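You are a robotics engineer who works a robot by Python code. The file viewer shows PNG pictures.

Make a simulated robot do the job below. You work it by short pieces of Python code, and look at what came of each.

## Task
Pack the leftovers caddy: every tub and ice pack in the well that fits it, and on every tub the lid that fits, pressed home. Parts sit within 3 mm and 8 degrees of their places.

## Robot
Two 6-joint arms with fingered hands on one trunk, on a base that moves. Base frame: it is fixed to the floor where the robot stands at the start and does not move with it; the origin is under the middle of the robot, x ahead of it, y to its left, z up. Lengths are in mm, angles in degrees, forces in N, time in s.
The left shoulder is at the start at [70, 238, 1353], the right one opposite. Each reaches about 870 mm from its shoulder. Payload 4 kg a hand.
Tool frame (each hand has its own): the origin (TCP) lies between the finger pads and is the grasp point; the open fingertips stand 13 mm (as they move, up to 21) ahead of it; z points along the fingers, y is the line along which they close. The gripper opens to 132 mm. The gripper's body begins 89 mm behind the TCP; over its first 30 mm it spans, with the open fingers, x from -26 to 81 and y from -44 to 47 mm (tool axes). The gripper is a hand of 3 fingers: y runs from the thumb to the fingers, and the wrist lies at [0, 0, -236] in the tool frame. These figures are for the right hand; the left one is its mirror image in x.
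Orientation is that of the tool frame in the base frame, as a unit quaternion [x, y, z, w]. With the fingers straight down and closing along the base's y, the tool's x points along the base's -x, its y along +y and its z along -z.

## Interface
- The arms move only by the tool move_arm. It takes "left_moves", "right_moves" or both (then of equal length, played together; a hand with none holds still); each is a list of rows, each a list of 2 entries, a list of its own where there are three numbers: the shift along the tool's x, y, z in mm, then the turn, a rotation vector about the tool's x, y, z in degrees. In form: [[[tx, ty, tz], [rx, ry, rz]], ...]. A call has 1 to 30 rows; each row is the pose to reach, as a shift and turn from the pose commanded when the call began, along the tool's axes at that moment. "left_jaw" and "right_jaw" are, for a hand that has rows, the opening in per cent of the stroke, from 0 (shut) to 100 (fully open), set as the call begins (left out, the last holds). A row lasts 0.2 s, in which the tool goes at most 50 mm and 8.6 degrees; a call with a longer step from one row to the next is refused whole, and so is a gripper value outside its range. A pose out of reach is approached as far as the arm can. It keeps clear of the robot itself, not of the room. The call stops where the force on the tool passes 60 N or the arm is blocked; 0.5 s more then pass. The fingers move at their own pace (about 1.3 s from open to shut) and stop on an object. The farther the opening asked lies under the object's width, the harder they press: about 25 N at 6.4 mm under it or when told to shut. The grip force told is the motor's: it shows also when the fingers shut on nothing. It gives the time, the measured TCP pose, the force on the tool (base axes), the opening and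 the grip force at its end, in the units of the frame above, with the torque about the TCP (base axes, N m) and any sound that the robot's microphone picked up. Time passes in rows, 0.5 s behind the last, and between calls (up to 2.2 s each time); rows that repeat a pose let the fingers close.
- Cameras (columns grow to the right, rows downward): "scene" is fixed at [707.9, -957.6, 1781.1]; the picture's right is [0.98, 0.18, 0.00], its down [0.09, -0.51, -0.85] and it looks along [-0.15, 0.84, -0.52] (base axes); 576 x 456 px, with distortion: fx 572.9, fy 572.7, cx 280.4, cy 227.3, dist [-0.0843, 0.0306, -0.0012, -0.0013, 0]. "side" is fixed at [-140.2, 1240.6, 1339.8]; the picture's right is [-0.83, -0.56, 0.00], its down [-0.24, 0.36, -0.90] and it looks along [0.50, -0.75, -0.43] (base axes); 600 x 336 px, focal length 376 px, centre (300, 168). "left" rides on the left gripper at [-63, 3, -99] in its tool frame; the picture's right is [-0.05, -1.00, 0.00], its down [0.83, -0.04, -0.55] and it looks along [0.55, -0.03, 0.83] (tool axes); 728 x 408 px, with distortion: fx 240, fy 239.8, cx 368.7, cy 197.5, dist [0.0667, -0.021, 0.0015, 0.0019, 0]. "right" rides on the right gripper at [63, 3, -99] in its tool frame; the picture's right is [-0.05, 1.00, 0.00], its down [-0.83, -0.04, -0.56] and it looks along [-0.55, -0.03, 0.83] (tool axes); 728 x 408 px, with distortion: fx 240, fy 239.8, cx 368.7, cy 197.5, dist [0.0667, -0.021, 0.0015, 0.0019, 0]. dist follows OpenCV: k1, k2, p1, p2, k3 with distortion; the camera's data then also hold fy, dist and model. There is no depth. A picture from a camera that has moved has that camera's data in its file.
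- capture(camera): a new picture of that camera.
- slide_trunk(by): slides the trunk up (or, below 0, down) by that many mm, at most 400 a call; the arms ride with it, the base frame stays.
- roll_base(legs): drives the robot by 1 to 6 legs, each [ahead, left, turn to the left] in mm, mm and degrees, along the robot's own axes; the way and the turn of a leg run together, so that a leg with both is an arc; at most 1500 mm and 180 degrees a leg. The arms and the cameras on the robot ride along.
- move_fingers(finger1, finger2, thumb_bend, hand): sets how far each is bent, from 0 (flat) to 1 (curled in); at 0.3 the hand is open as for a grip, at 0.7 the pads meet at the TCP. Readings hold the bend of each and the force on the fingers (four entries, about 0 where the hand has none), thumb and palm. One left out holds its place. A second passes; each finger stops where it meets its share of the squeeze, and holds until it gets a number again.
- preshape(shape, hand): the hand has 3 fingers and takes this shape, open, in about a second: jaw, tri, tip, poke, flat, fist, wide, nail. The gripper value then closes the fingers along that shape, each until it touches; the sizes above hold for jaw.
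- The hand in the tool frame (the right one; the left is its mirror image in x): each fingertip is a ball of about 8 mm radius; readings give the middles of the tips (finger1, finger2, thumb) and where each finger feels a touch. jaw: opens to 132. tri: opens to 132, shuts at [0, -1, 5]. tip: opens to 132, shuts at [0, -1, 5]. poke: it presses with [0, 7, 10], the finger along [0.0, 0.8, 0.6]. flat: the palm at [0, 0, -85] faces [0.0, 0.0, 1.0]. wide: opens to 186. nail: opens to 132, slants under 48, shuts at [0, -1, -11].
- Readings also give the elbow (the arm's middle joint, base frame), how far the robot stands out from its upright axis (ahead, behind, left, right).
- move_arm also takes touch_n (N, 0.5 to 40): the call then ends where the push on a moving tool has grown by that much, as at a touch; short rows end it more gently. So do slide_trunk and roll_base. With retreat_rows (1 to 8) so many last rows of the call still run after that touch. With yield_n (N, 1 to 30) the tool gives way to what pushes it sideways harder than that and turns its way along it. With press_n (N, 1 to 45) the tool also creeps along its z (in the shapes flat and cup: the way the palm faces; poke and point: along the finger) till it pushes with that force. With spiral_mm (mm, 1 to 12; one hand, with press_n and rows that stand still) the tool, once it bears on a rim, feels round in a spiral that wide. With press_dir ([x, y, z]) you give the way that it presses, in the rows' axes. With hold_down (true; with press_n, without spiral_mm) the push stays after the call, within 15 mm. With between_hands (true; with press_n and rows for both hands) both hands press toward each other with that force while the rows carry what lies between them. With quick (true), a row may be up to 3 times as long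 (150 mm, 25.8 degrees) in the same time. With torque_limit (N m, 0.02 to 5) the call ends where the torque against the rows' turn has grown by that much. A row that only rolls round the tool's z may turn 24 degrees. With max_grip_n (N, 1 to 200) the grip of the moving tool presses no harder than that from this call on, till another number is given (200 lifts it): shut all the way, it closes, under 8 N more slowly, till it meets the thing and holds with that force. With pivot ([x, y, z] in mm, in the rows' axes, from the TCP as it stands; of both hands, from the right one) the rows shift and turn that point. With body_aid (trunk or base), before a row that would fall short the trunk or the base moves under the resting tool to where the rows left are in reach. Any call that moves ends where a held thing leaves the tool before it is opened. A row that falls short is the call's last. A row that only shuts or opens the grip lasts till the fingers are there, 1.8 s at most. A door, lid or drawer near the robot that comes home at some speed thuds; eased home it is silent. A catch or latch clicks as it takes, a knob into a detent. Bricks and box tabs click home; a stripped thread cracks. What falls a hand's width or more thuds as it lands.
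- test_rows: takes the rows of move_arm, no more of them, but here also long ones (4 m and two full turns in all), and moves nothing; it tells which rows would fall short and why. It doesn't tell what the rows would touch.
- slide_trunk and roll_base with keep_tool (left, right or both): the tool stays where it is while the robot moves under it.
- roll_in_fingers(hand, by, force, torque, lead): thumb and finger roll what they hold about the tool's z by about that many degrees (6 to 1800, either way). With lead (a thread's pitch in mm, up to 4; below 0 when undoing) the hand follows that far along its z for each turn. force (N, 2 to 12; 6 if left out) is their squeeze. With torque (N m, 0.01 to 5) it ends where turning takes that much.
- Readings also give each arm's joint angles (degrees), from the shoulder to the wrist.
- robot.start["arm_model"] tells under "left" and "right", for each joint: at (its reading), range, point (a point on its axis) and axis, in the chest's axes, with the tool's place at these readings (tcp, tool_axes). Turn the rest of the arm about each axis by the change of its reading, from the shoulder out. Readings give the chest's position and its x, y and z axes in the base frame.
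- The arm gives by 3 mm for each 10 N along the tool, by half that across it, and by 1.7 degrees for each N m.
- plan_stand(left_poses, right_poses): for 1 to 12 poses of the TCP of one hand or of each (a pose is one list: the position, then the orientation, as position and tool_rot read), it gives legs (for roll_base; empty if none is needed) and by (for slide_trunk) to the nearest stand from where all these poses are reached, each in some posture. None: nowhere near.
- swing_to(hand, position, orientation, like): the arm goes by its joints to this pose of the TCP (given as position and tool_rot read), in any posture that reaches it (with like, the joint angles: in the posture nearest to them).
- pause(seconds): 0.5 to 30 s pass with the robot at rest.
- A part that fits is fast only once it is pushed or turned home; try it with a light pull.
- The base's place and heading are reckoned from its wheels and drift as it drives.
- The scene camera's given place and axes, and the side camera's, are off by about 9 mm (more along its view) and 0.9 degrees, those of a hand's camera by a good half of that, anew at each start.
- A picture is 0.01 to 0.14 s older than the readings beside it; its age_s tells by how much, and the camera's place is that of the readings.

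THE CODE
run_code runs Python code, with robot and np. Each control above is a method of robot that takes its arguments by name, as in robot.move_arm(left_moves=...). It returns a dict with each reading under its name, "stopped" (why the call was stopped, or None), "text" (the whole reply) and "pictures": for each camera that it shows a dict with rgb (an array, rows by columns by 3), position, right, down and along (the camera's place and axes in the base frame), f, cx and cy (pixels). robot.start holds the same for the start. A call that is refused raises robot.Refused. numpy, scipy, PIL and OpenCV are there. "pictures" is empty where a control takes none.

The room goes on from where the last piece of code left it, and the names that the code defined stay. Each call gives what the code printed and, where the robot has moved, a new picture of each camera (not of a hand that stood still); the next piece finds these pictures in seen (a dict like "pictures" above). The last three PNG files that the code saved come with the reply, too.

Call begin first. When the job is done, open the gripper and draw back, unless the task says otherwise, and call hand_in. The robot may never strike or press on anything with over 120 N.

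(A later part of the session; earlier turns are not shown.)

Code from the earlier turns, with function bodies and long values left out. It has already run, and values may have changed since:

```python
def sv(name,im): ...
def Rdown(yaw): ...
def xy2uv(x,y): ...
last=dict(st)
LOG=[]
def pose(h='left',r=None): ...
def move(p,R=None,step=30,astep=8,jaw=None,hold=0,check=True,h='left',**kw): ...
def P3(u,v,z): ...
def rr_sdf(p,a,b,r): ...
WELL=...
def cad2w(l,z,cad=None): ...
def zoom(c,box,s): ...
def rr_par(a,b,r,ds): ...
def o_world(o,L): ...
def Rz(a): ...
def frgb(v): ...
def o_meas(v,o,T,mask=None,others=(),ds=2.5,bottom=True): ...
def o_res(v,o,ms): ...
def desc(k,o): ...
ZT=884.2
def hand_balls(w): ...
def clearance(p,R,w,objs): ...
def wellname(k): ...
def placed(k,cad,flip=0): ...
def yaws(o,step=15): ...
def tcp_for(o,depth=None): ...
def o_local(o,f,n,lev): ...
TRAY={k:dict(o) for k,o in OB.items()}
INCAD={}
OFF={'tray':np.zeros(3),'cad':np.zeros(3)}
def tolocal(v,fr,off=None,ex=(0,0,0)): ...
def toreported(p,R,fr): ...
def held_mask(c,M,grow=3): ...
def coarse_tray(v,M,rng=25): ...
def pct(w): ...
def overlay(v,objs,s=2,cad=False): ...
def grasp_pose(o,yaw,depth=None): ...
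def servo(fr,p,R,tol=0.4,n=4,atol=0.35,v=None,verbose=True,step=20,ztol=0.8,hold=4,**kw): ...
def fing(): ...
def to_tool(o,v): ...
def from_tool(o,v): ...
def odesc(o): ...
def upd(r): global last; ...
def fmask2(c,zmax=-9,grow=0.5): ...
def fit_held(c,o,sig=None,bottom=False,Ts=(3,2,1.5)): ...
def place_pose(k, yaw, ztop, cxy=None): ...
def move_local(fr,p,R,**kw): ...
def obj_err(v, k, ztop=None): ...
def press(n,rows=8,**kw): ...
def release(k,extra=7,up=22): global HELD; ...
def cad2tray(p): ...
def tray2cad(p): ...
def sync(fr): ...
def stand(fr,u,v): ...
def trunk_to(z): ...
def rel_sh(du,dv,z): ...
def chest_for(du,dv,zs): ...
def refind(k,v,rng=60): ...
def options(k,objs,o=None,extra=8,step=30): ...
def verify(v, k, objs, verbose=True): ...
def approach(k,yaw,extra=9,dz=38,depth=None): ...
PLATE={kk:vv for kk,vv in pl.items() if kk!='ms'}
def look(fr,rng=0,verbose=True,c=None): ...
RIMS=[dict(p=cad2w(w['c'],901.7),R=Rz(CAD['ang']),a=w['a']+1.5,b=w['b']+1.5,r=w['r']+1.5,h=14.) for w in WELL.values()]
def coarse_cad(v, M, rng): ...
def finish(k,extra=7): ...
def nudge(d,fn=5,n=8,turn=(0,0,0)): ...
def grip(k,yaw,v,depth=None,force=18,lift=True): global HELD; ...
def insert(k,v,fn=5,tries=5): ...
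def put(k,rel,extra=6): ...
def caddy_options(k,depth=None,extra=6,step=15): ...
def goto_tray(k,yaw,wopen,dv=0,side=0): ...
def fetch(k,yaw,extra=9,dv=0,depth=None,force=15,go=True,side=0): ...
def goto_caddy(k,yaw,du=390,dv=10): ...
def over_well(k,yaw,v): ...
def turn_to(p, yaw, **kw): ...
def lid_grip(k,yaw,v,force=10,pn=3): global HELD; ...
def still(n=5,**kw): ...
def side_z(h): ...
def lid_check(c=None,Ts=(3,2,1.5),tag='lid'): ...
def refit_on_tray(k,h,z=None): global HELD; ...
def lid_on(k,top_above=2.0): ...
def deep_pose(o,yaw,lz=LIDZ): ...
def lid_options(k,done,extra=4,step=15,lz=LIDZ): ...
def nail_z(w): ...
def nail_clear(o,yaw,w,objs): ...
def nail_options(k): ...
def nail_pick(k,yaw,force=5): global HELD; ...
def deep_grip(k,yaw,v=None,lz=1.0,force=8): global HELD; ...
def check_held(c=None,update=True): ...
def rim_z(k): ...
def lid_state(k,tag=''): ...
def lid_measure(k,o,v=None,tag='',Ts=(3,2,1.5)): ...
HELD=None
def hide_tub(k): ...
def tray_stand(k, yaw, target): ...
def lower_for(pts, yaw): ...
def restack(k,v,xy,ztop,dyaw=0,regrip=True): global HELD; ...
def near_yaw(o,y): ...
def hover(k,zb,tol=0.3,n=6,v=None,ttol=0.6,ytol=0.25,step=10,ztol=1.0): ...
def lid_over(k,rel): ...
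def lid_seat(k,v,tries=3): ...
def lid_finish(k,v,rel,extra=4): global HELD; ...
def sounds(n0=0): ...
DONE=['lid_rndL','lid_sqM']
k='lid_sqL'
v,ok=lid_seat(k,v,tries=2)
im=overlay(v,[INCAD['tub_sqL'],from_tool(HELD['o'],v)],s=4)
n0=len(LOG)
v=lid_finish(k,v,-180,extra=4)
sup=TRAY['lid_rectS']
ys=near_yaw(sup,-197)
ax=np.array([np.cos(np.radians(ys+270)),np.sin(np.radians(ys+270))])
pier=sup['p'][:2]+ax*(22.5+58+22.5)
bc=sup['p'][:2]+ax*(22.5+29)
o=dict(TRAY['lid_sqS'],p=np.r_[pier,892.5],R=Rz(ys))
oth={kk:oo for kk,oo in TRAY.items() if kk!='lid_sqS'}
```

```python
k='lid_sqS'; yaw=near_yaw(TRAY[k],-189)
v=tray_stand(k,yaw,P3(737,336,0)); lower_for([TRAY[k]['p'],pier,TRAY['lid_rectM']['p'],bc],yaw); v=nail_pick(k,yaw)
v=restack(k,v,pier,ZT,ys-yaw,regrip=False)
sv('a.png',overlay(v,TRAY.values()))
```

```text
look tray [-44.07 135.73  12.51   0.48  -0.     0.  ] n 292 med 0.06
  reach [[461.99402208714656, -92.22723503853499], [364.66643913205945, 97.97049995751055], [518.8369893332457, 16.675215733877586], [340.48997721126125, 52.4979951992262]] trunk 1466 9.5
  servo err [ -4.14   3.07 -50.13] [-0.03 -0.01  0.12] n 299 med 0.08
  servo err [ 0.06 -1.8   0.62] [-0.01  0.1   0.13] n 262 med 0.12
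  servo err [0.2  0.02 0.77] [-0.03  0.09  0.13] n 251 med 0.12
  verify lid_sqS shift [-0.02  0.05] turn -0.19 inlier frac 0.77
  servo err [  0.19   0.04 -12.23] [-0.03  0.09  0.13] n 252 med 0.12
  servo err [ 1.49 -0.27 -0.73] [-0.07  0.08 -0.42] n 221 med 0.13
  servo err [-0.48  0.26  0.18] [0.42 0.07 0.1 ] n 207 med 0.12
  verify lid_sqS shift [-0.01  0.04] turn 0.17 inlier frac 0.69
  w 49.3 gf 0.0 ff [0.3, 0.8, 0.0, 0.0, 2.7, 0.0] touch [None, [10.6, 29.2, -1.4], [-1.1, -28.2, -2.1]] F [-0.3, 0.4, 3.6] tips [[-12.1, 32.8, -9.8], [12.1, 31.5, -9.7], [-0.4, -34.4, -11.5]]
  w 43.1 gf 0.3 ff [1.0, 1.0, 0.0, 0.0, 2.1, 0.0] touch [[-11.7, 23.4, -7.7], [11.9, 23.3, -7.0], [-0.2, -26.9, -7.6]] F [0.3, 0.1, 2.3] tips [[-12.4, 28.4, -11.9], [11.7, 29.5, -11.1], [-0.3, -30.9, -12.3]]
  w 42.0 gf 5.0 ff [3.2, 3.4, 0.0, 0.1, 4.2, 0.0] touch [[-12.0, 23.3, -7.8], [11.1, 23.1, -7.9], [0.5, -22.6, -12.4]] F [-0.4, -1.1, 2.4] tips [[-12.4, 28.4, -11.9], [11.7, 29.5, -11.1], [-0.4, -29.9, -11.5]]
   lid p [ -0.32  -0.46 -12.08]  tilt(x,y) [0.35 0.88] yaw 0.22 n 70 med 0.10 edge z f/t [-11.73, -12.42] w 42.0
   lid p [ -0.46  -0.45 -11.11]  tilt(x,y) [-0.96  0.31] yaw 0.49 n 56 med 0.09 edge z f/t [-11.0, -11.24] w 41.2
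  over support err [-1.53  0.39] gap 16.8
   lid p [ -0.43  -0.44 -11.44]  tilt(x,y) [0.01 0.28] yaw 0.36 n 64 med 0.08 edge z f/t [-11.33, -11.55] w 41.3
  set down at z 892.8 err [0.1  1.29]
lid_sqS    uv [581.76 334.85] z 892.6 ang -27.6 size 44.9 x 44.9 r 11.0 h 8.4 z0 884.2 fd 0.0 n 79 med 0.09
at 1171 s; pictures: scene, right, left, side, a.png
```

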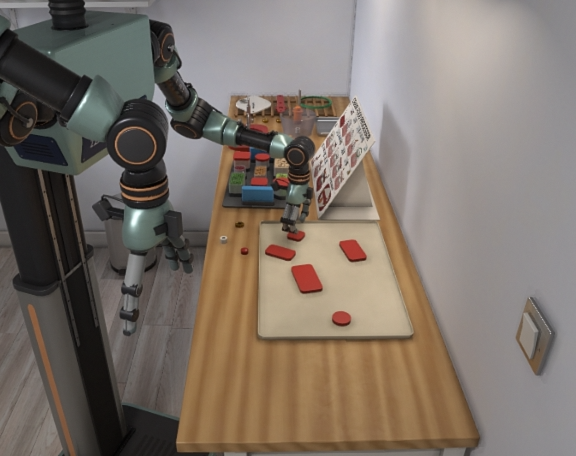

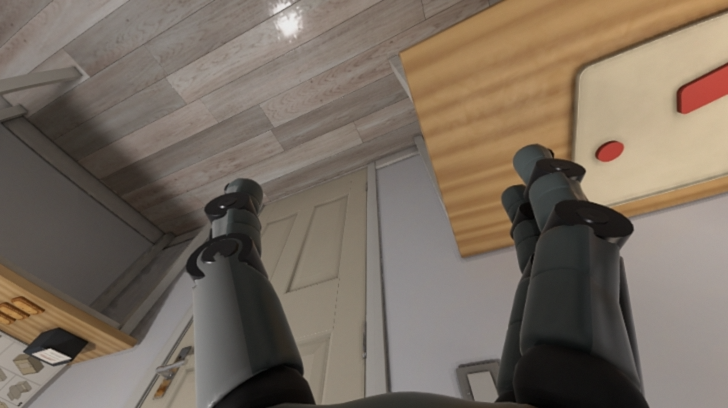

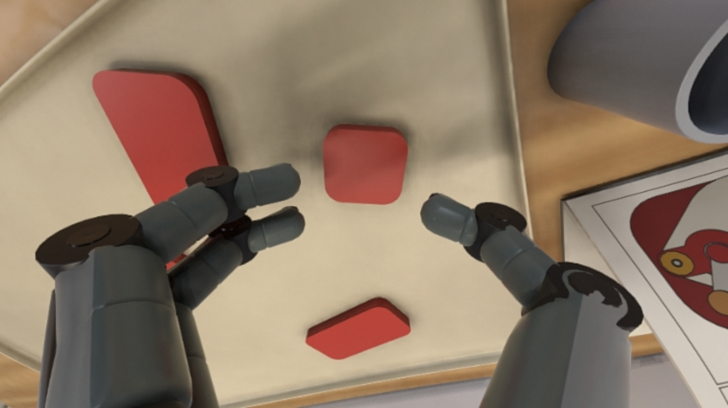

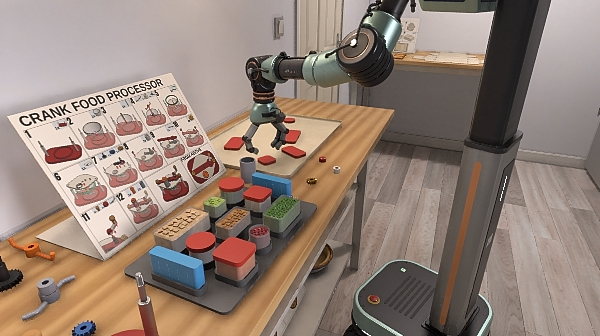

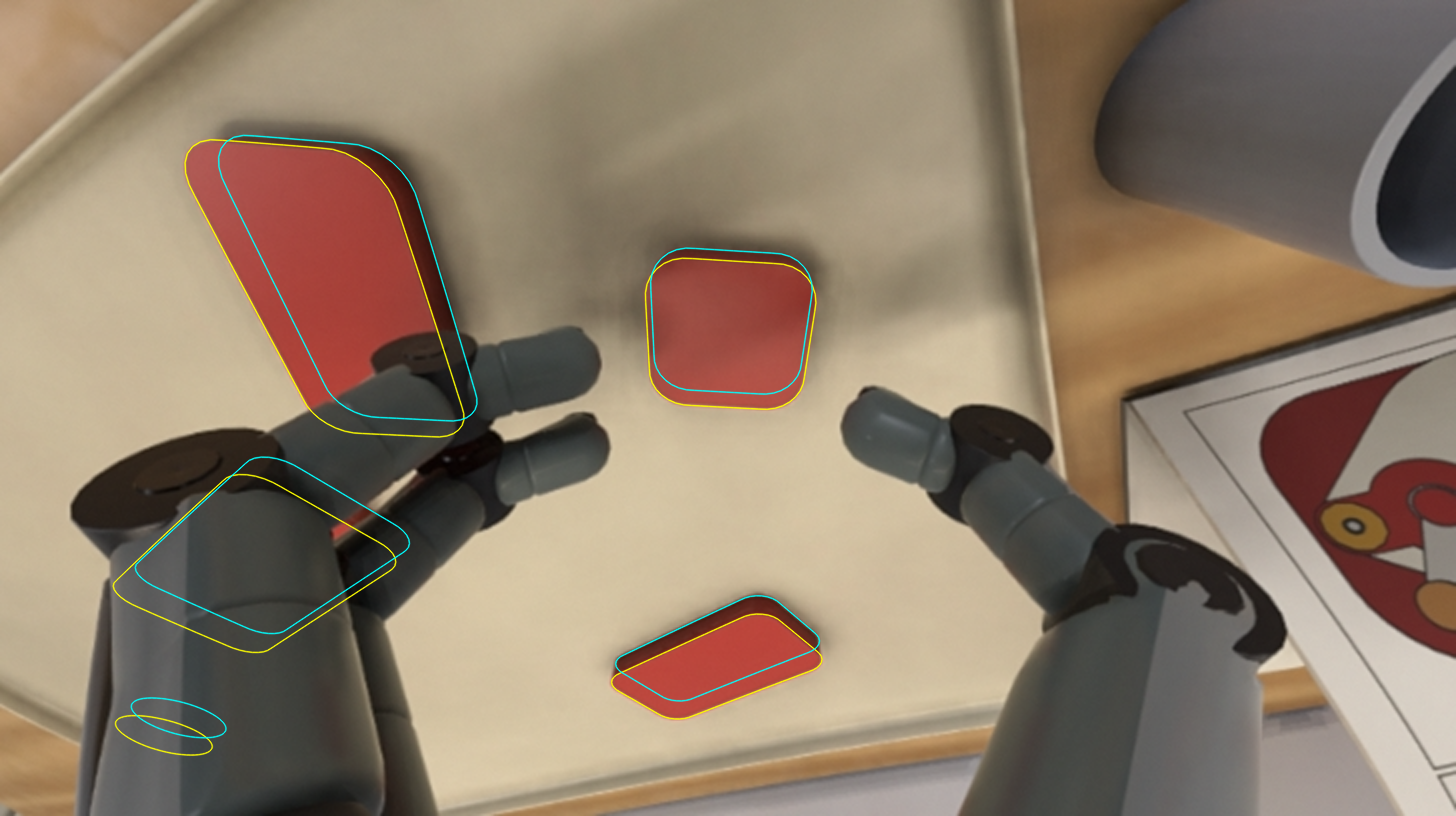

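```python
bc=(TRAY['lid_rectS']['p'][:2]+TRAY['lid_sqS']['p'][:2])/2; yb=ys+90
k='lid_rectM'; yaw=near_yaw(TRAY[k],-65)
p=pose()[0]; move(np.r_[p[:2],950])
move_local('tray',np.r_[TRAY[k]['p'][:2],950],Rdown(yaw),hold=1)
v=look('tray',rng=6)
v=nail_pick(k,yaw)
v=restack(k,v,bc,892.4,yb-yaw)
sv('a.png',overlay(v,TRAY.values()))
```

```text
look tray [-42.16 133.35  12.33   0.27  -0.08  -0.2 ] n 310 med 0.11
  servo err [ -3.28   0.41 -44.35] [0.34 0.19 0.01] n 310 med 0.10
  servo err [ 0.6   0.08 -0.84] [-0.2   0.07  0.02] n 242 med 0.12
  verify lid_rectM shift [-0.01 -0.02] turn 0.06 inlier frac 0.91
  servo err [  0.6    0.08 -13.86] [-0.2   0.08  0.02] n 242 med 0.12
  servo err [0.23 0.43 0.71] [-0.3   0.03  0.02] n 195 med 0.12
  verify lid_rectM shift [ 0.   -0.01] turn 0.01 inlier frac 0.79
  w 56.8 gf 0.0 ff [1.5, 0.0, 0.1, 0.0, 1.3, 0.0] touch [[-12.5, 34.1, 4.3], None, [-2.4, -35.4, 4.0]] F [0.1, 0.4, 2.4] tips [[-12.0, 36.4, -4.9], [12.5, 35.1, -4.6], [0.3, -36.8, -7.4]]
  w 51.7 gf 0.8 ff [3.0, 0.1, 0.1, 0.0, 0.2, 0.0] touch [[-12.9, 31.7, 0.3], None, None] F [0.0, 0.8, 2.8] tips [[-11.9, 33.4, -7.7], [11.4, 33.9, -7.9], [-0.2, -34.6, -8.8]]
  w 51.0 gf 5.4 ff [3.0, 2.9, 0.0, 0.1, 3.1, 0.1] touch [[-13.4, 28.3, -4.7], [10.6, 27.9, -4.7], [-0.3, -26.1, -9.6]] F [-0.1, 1.5, 1.9] tips [[-12.1, 33.4, -9.0], [12.4, 33.1, -8.7], [0.3, -33.0, -10.3]]
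   lid p [ 0.5   0.01 -9.56]  tilt(x,y) [0.47 0.98] yaw 179.94 n 120 med 0.09 edge z f/t [-9.12, -10.01] w 51.0
   lid p [ 0.66  0.26 -9.33]  tilt(x,y) [0.61 1.59] yaw 179.96 n 100 med 0.12 edge z f/t [-8.62, -10.06] w 51.1
  over support err [ 1.71 -0.59] gap 5.4
   lid p [ 0.64 -0.16 -9.67]  tilt(x,y) [0.31 0.52] yaw 179.95 n 103 med 0.09 edge z f/t [-9.44, -9.91] w 50.6
  set down at z 902.4 err [-1.6   1.34]
lid_rectM  uv [559.35 288.17] z 900.8 ang -117.3 size 96.5 x 51.8 r 11.1 h 8.4 z0 892.4 fd 0.0 n 106 med 0.28
at 1198 s; pictures: scene, left, side, a.png
```

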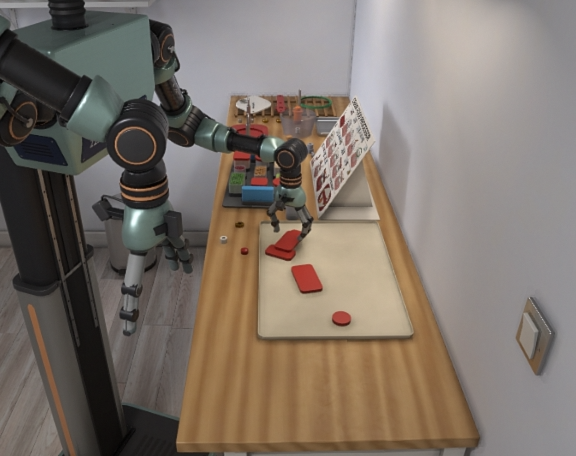

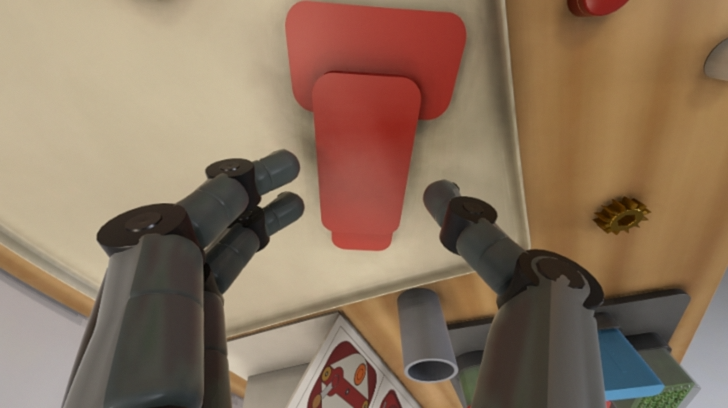

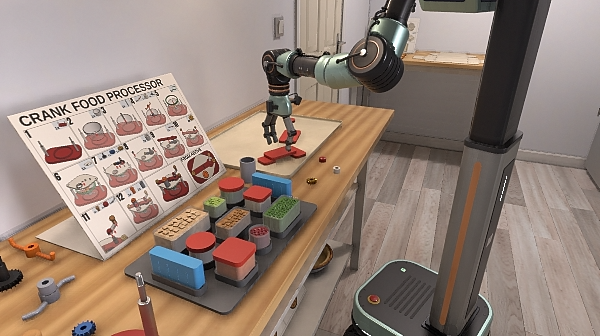

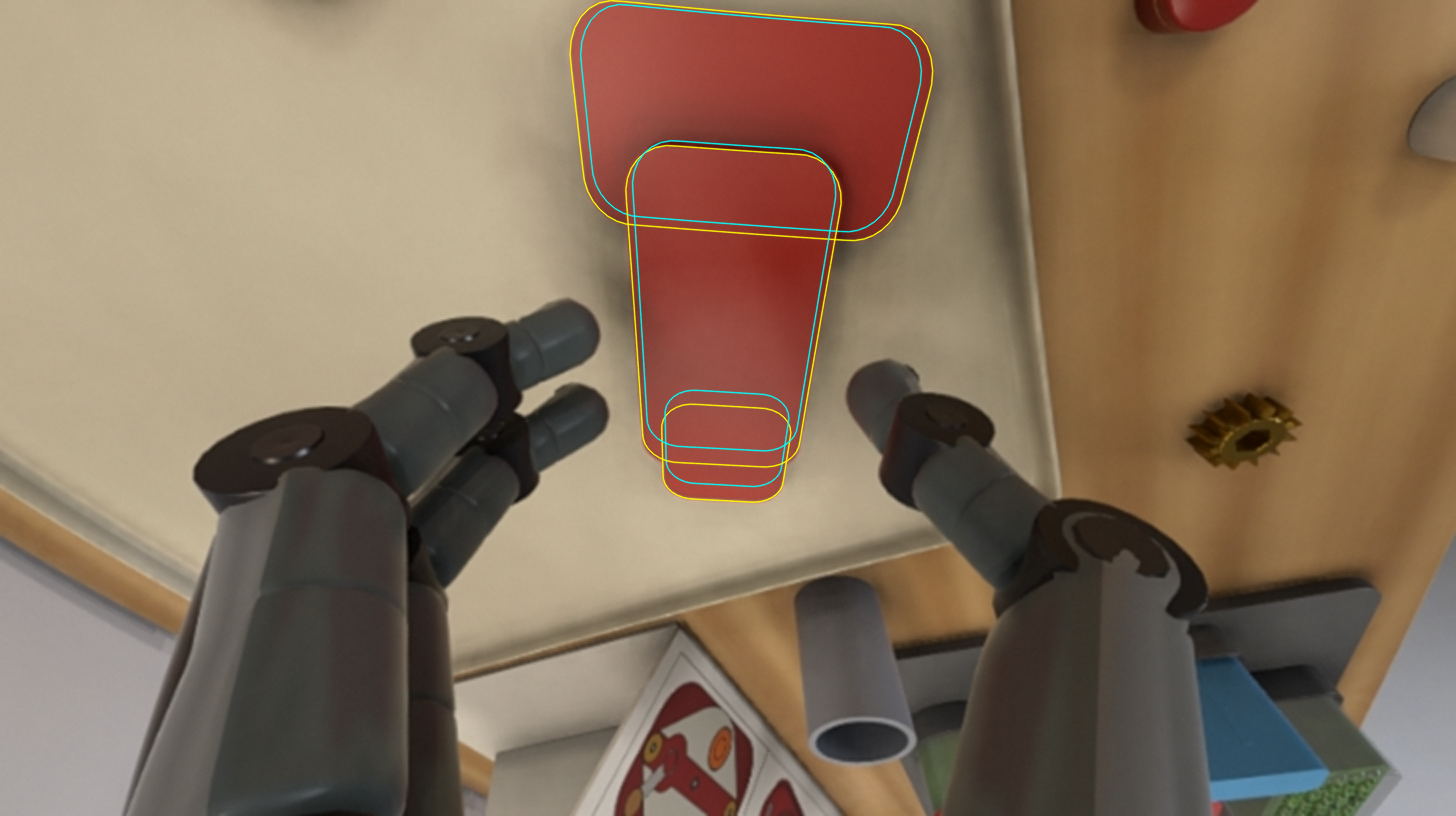

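```python
deep_grip(k,near_yaw(TRAY[k],yb),v,lz=1.5)
v=look('tray',verbose=False); im=overlay(v,[from_tool(HELD['o'],v)],s=3); sv('a.png',im[0:900,700:1500])
```

```text
servo err [ 0.46  0.75 -9.92] [-0.33 -0.04  0.03] n 176 med 0.19
  servo err [-0.63 -0.94 -1.47] [ 0.35 -0.04 -0.  ] n 149 med 0.27
  servo err [ 0.85  1.01 -0.28] [ 0.1  -0.08  0.02] n 176 med 0.22
  verify lid_rectM shift [ 0.02 -0.01] turn 0.00 inlier frac 0.71
  servo err [  0.85   1.01 -18.28] [ 0.1  -0.08  0.02] n 176 med 0.22
  servo err [-0.86 -0.78  0.58] [-0.44  0.36  0.06] n 141 med 0.30
  servo err [ 0.22 -0.03  0.34] [ 0.07 -0.25  0.07] n 141 med 0.23
  w 47.2 gf 8.0 ff [4.2, 3.8, 0.0, 0.1, 8.2, 0.0] touch [[-11.9, 26.2, 4.9], [11.1, 26.5, 4.8], [0.3, -25.7, 2.7]] F [-1.4, -0.4, 0.2] tips [[-12.8, 31.6, 5.3], [11.7, 31.2, 4.9], [0.3, -32.9, 3.6]]
   lid p [-0.12 -0.46 -0.46]  tilt(x,y) [0.14 0.04] yaw 179.91 n 106 med 0.11 edge z f/t [-0.45, -0.48] w 47.2
   lid p [-0.06 -0.46 -0.44]  tilt(x,y) [ 0.8  -0.01] yaw 179.92 n 99 med 0.11 edge z f/t [-0.44, -0.43] w 47.2
at 1206 s; pictures: scene, left, side, a.png
```

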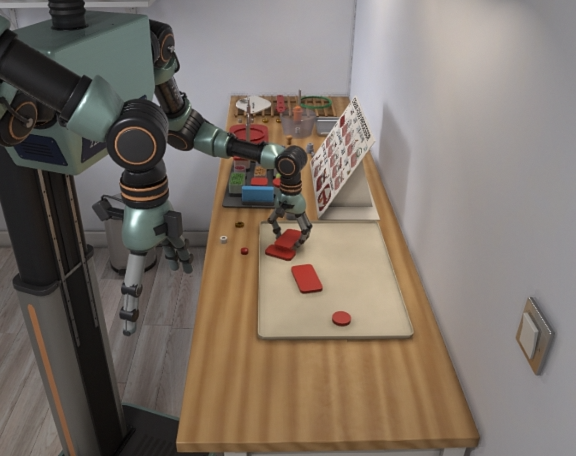

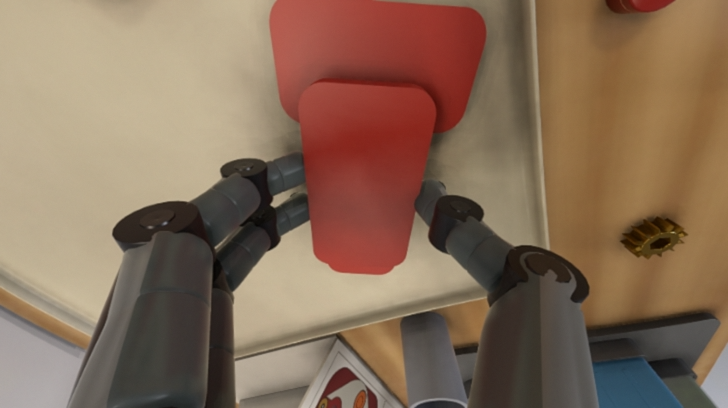

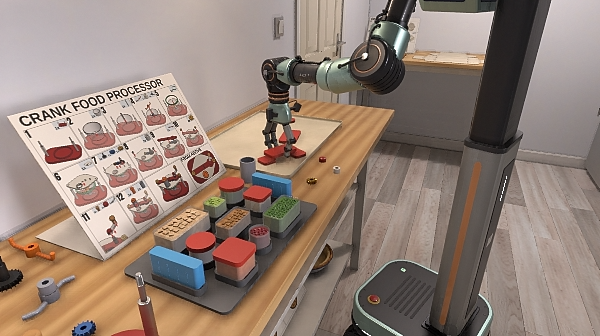

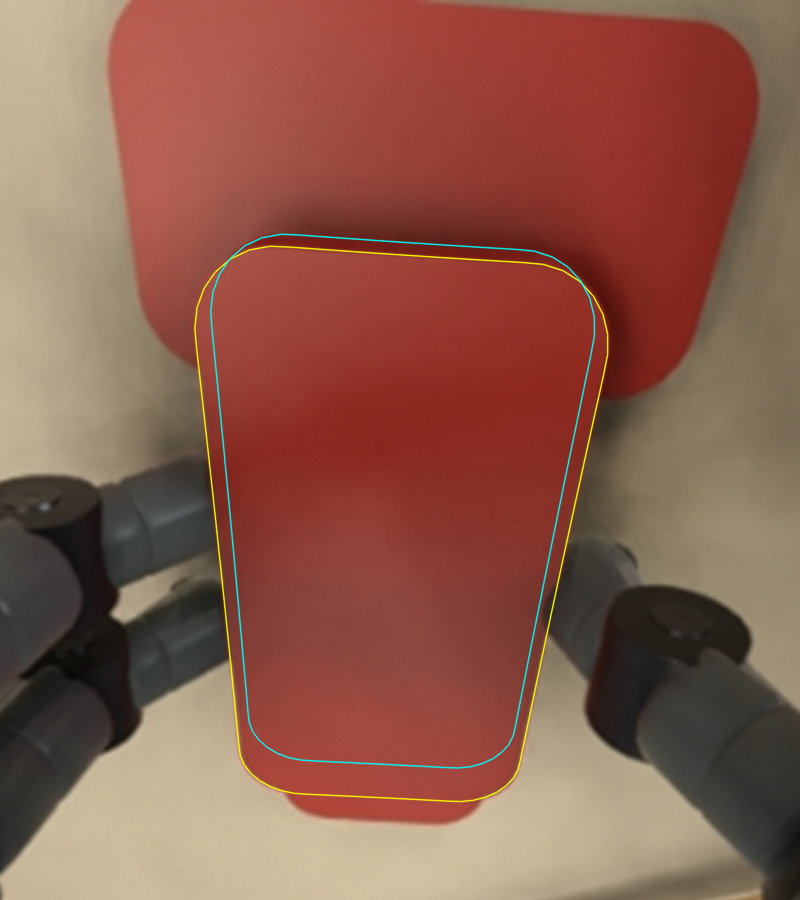

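```python
v=lid_over(k,-270)
print(odesc(HELD['o']))
im=overlay(v,[INCAD['tub_rectM'],from_tool(HELD['o'],v)],s=3); sv('a.png',im[0:900,600:1600])
```

```text
lid p [-0.04 -0.44 -0.48]  tilt(x,y) [0.59 0.03] yaw 179.85 n 118 med 0.11 edge z f/t [-0.47, -0.49] w 47.2
look cad [-146.05   68.54   12.87    0.07    0.     -0.01] n 293 med 0.12
  clearance (3.4, 'lid_sqM')
  hover err [-2.28  1.55] zb 976.80 [-0.27  0.07 -0.01] n 240 med 0.14
  hover err [ 2.06 -0.84] zb 956.55 [-0.02  0.09  0.01] n 269 med 0.18
  hover err [-0.04  0.3 ] zb 956.77 [-0.07  0.04  0.02] n 254 med 0.18
  hover err [-0.04  0.3 ] zb 956.77 [-0.07  0.04  0.02] n 254 med 0.18
  hover err [-0.28  0.53] zb 934.75 [-0.02  0.23 -0.1 ] n 226 med 0.19
  hover err [-0.24  0.04] zb 934.21 [ 2.63  1.08 -0.25] n 229 med 0.19
  hover err [-0.73 -1.19] zb 933.84 [ 0.18  0.17 -0.21] n 227 med 0.19
  hover err [-1.75 -1.03] zb 934.66 [-1.03 -0.27 -0.12] n 230 med 0.19
  hover err [ 0.53 -0.02] zb 934.92 [-0.08 -0.46 -0.12] n 229 med 0.19
  hover err [ 0.47 -0.07] zb 934.92 [-0.08 -0.47 -0.12] n 229 med 0.21
  hover err [-0.51  0.29] zb 935.07 [-0.1  -0.43 -0.11] n 230 med 0.19
  hover err [0.53 1.09] zb 935.10 [-0.09 -0.51 -0.15] n 229 med 0.21
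p [-0.22 -0.49 -0.67]  tilt(x,y) [-0.71  0.41] yaw 179.72 n 123 med 0.13
at 1234 s; pictures: scene, right, left, side, a.png
```

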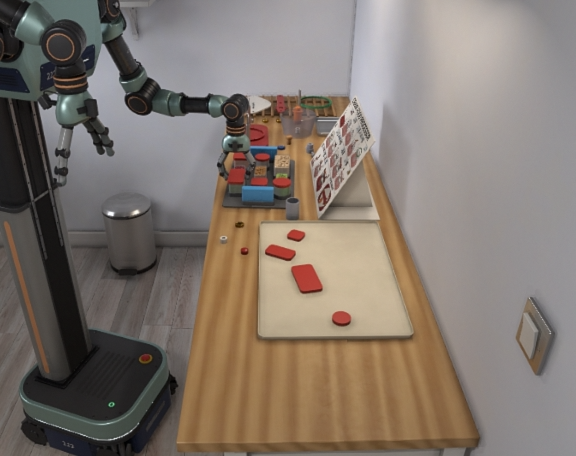

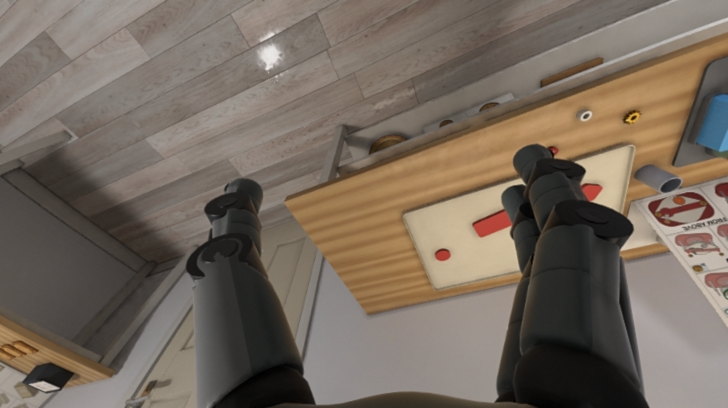

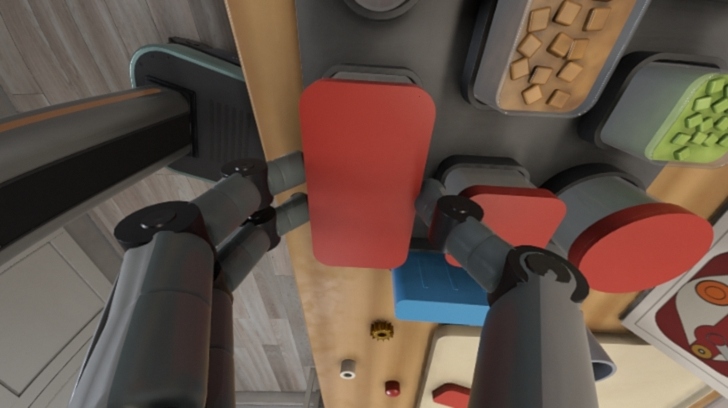

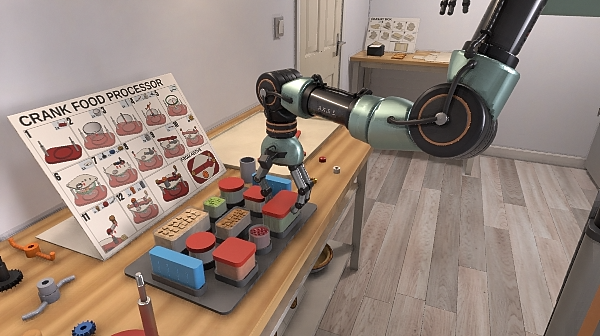

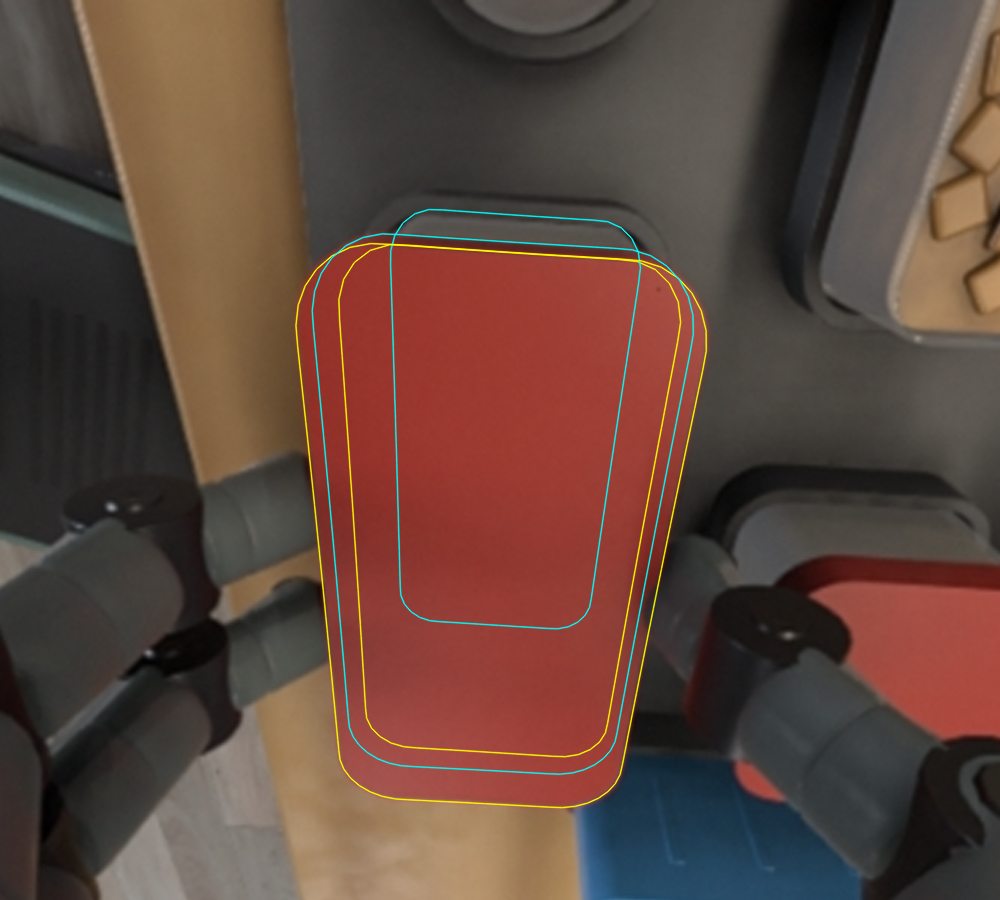

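```python
sv('a.png',overlay(v,[o for kk,o in INCAD.items() if o.get('use')]+[PLATE],cad=True))
z=zoom(v['c'],(290,55,450,125),8); sv('b.png',z)
def resid(v):
    M=v['M']
    for kk,o in list(INCAD.items())+[('plate',PLATE)]:
        if not (o.get('use') or kk=='plate'): continue
        ms=o_meas(v,o,2,M,[oo for k2,oo in INCAD.items() if k2!=kk]+(RIMS if kk=='plate' else []),bottom=False)
        if ms: r=o_res(v,o,ms)/ms['w']; print(kk,len(r),'med abs %.2f'%np.median(np.abs(r)),'mean %.2f'%r.mean())
resid(v); print(OFF, last['left_joint angles'])
for l in LOG[-20:]:
    if 'left_position' in l: print(l.get('left_position'),l.get('left_wrist_force'),l.get('left_finger forces'))
```

```text
tub_rectS 43 med abs 0.64 mean 0.45
tub_sqS 32 med abs 0.71 mean 0.60
ice_mid 37 med abs 0.21 mean -0.00
lid_rndL 59 med abs 0.14 mean 0.07
lid_sqM 27 med abs 0.09 mean 0.08
plate 16 med abs 0.21 mean 0.19
{'tray': array([-40.81, 132.01,  12.45]), 'cad': array([-147.11,   69.08,   12.96])} [3.7, 20.4, 0.0, 91.0, 19.5, -95.5, -163.7]
[374.7, 608.8, 965.4] [0.8, 0.2, -0.6] [3.8, 4.0, 0.0, 0.0, 7.7, 0.0]
[374.6, 607.0, 965.3] [0.3, -0.1, -0.4] [3.8, 4.0, 0.0, 0.0, 7.7, 0.0]
[376.9, 607.8, 943.7] [-0.4, 0.0, 0.2] [3.8, 4.0, 0.1, 0.0, 7.6, 0.0]
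[375.6, 608.5, 942.3] [0.0, 0.1, 0.2] [3.1, 4.5, 0.1, 0.0, 7.7, 0.0]
[376.2, 608.5, 942.8] [-0.7, 0.0, 0.0] [3.1, 4.5, 0.1, 0.0, 7.7, 0.1]
[377.4, 608.8, 942.4] [0.1, -0.5, 0.2] [3.8, 4.5, 0.0, 0.0, 8.2, 0.1]
[374.2, 608.2, 942.9] [-0.6, 0.1, 0.3] [3.8, 4.4, 0.1, 0.1, 8.1, 0.0]
[374.3, 608.2, 942.9] [-0.2, 0.7, -0.2] [3.7, 4.4, 0.1, 0.0, 8.2, 0.0]
[376.6, 607.6, 943.6] [-0.3, -0.6, -0.1] [3.9, 4.5, 0.0, 0.1, 8.2, 0.0]
[375.9, 607.5, 943.2] [0.0, -0.4, -0.5] [3.7, 4.4, 0.0, 0.1, 8.2, 0.0]
at 1234 s; pictures: a.png, b.png
```

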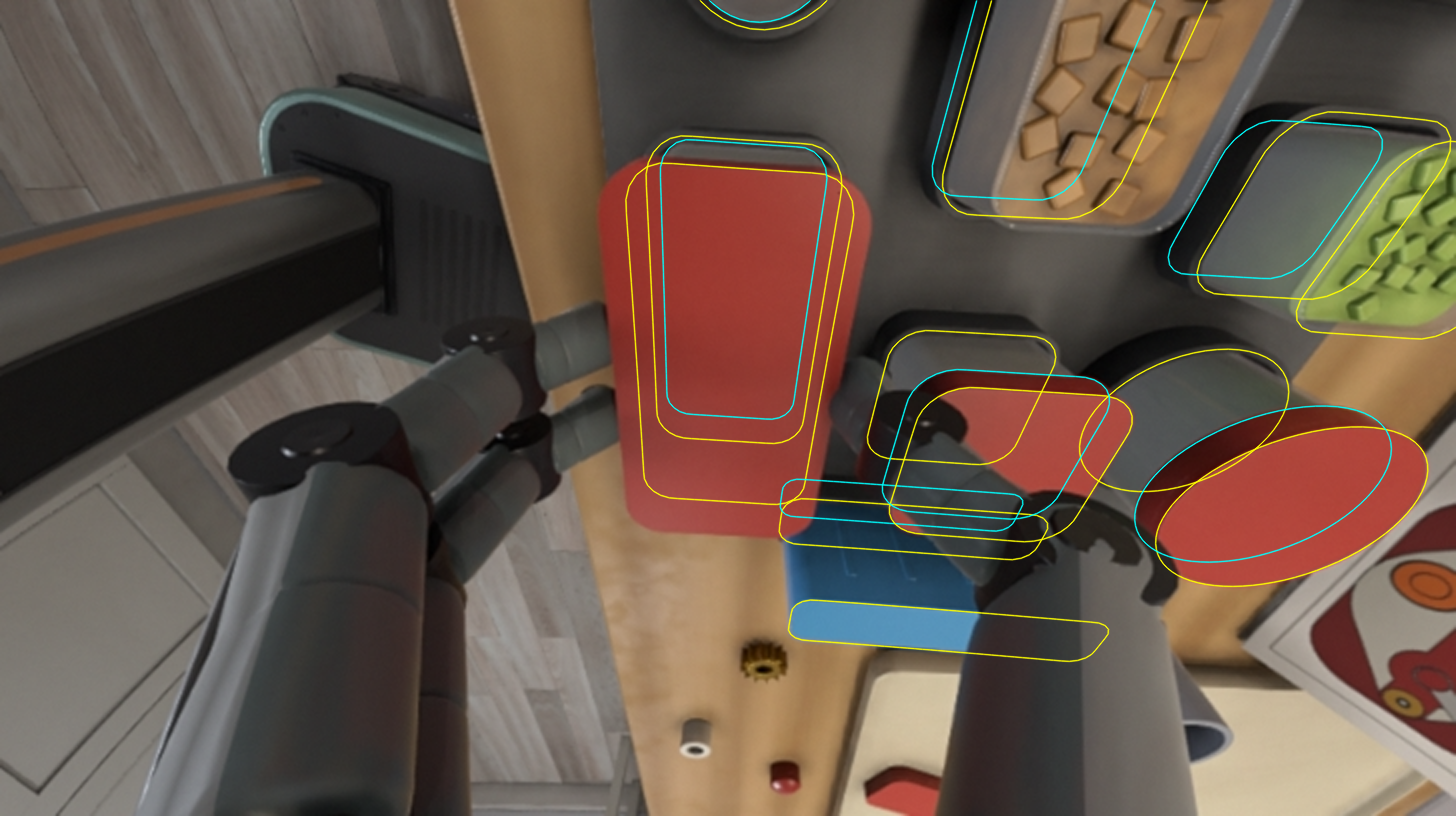

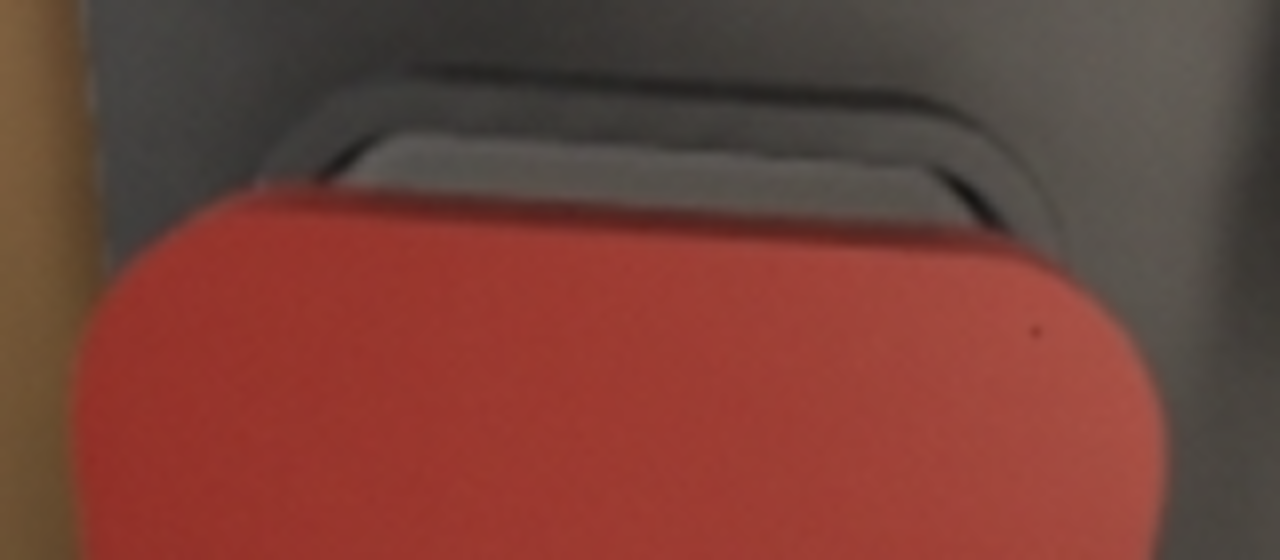

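```python
o=from_tool(HELD['o'],v); f,n=rr_par(o['a'],o['b'],o['r'],1.0); X=o_world(o,o_local(o,f,n,np.zeros(len(f))))
for kk,oo in INCAD.items():
    A=(X-oo['p'])@oo['R']; d=rr_sdf(A[:,:2],oo['a'],oo['b'],min(oo['r'],oo['a'],oo['b'])).min()
    if d<25: print(kk,round(d,1),oo['p'][2])
print(X[:,2].min(),X[:,2].max()); desc('tub',INCAD['tub_rectM'])
v=hover(k,rim_z(k)+3.5,v=v,step=6,tol=0.4,n=4,ttol=0.7,ytol=0.3,ztol=0.8); print(odesc(HELD['o']))
```

```text
tub_rndS 23.9 929.4450145187626
tub_rectM 1.2 933.3478440394225
lid_sqM 23.1 935.7819922388813
934.762364403059 935.4327431443621
tub        uv [394.19 626.56] z 933.3 ang 87.1 size 91.6 x 47.0 r 8.6 h 44.0 z0 889.3 fd 4.0 n 586 med 0.13
  hover err [0.53 1.09] zb 935.10 [-0.09 -0.51 -0.15] n 229 med 0.21
  hover err [0.72 0.56] zb 936.26 [-0.1  -0.52 -0.14] n 228 med 0.18
  hover err [-0.24  0.41] zb 936.42 [-0.07 -0.42 -0.15] n 225 med 0.17
  hover err [-0.03 -0.3 ] zb 936.24 [-0.09 -0.46 -0.14] n 223 med 0.19
p [-0.22 -0.49 -0.66]  tilt(x,y) [-0.72  0.46] yaw 179.72 n 123 med 0.14
at 1238 s; pictures: scene, side
```

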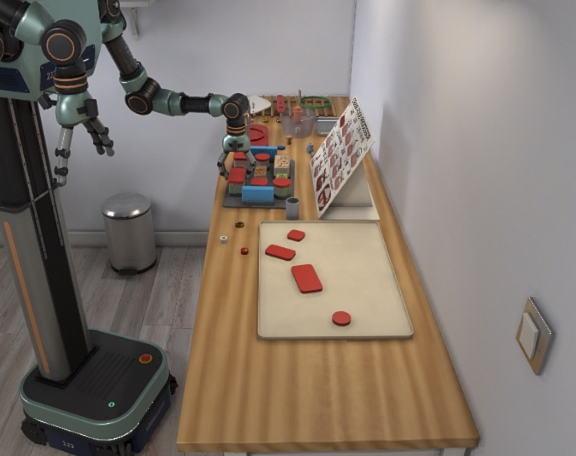

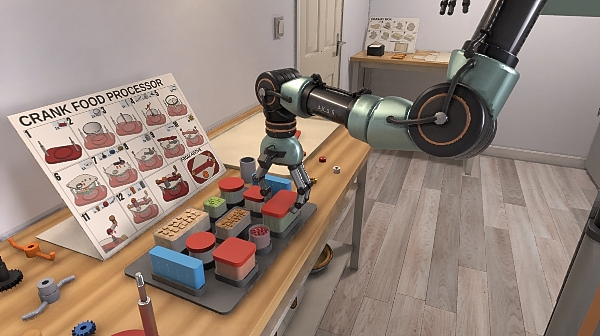

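```python
v,ok=lid_seat(k,v,tries=2); print(ok)
im=overlay(v,[INCAD['tub_rectM'],from_tool(HELD['o'],v)],s=3); sv('a.png',im[0:900,600:1600])
```

```text
3N err [ 0.12 -0.34] top-rim 3.28 tilt/turn [ 0.16  0.01 -0.12] edge z [-0.56, -1.34] F [0.01, 0.01, 0.18] [0.2, -0.2, 1.8] T [0.0, -0.01, -0.02] gf 8.1 n 122
   7N err [ 0.09 -0.51] top-rim 3.17 tilt/turn [ 0.16 -0.01 -0.05] edge z [-1.49, -2.15] F [0.0, -0.11, 5.26] [0.0, -0.3, 6.8] T [0.0, -0.04, -0.01] gf 7.7 n 122
True
at 1241 s; pictures: scene, left, side, a.png
```

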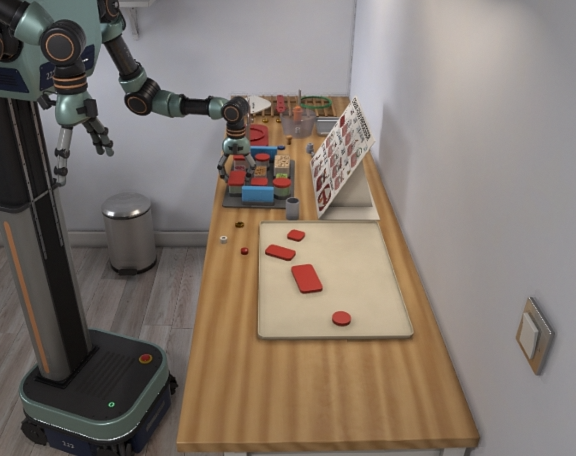

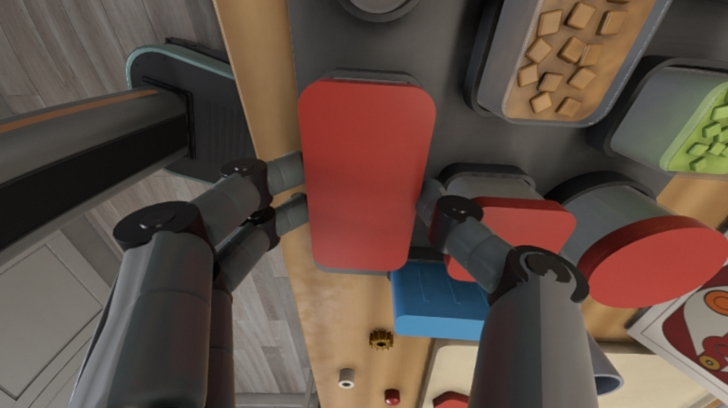

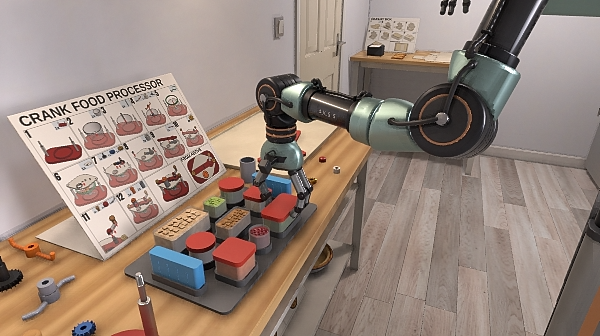

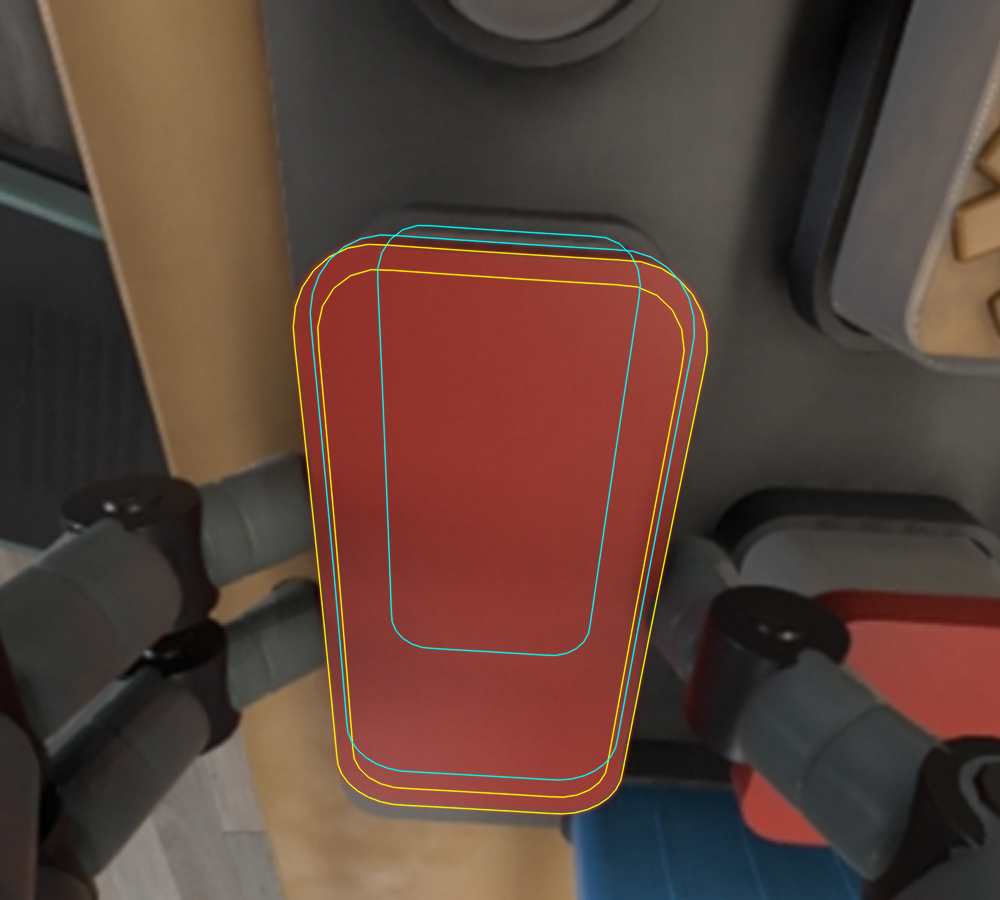

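```python
n0=len(LOG)
v=lid_finish(k,v,-270,extra=3.5)
sounds(n0); print(n0); DONE.append(k)
print('off well',INCAD[k]['p'][:2]-cad2w(WELL[wellname(k)]['c'],0)[:2])
sv('a.png',overlay(v,[o for kk,o in INCAD.items() if o.get('use')]))
```

```text
>> heard: snap
   released off tub [0.01 0.82] top-rim 2.97 tilt [-0.34  0.4 ] n 106 med 0.07 tcp z 954.20 F [-0.03, -0.21, 0.22] ff [0.0, 0.0, 0.0, 0.0, 0.0, 0.0] w 54.9
   18N at 0 off tub [0.22 0.51] top-rim 2.96 tilt [-0.52  0.03] n 78 med 0.12 tcp z 949.72 F [-2.21, 1.5, 15.34] ff [5.3, 6.6, 0.1, 0.0, 4.9, 0.0] w 15.1
   18N at -22 off tub [0.32 0.24] top-rim 3.32 tilt [ 0.03 -0.12] n 84 med 0.10 tcp z 949.91 F [0.72, 1.34, 16.73] ff [5.8, 8.0, 0.0, 0.0, 6.2, 0.0] w 15.6
   18N at 22 off tub [ 0.06 -0.26] top-rim 3.18 tilt [-0.45 -0.15] n 73 med 0.09 tcp z 949.80 F [-1.41, 1.64, 16.22] ff [6.0, 5.8, 0.0, 0.0, 5.9, 0.1] w 16.9
   final off tub [ 0.14 -0.4 ] top-rim 3.21 tilt [-0.17 -0.17] n 112 med 0.09 tcp z 975.17 F [-0.11, 0.02, 0.33] ff [0.0, 0.0, 0.0, 0.0, 0.0, 0.1] w 75.4
1311 None heard: snap
1311
off well [-0.21 -0.49]
at 1266 s; pictures: scene, left, side, a.png
```

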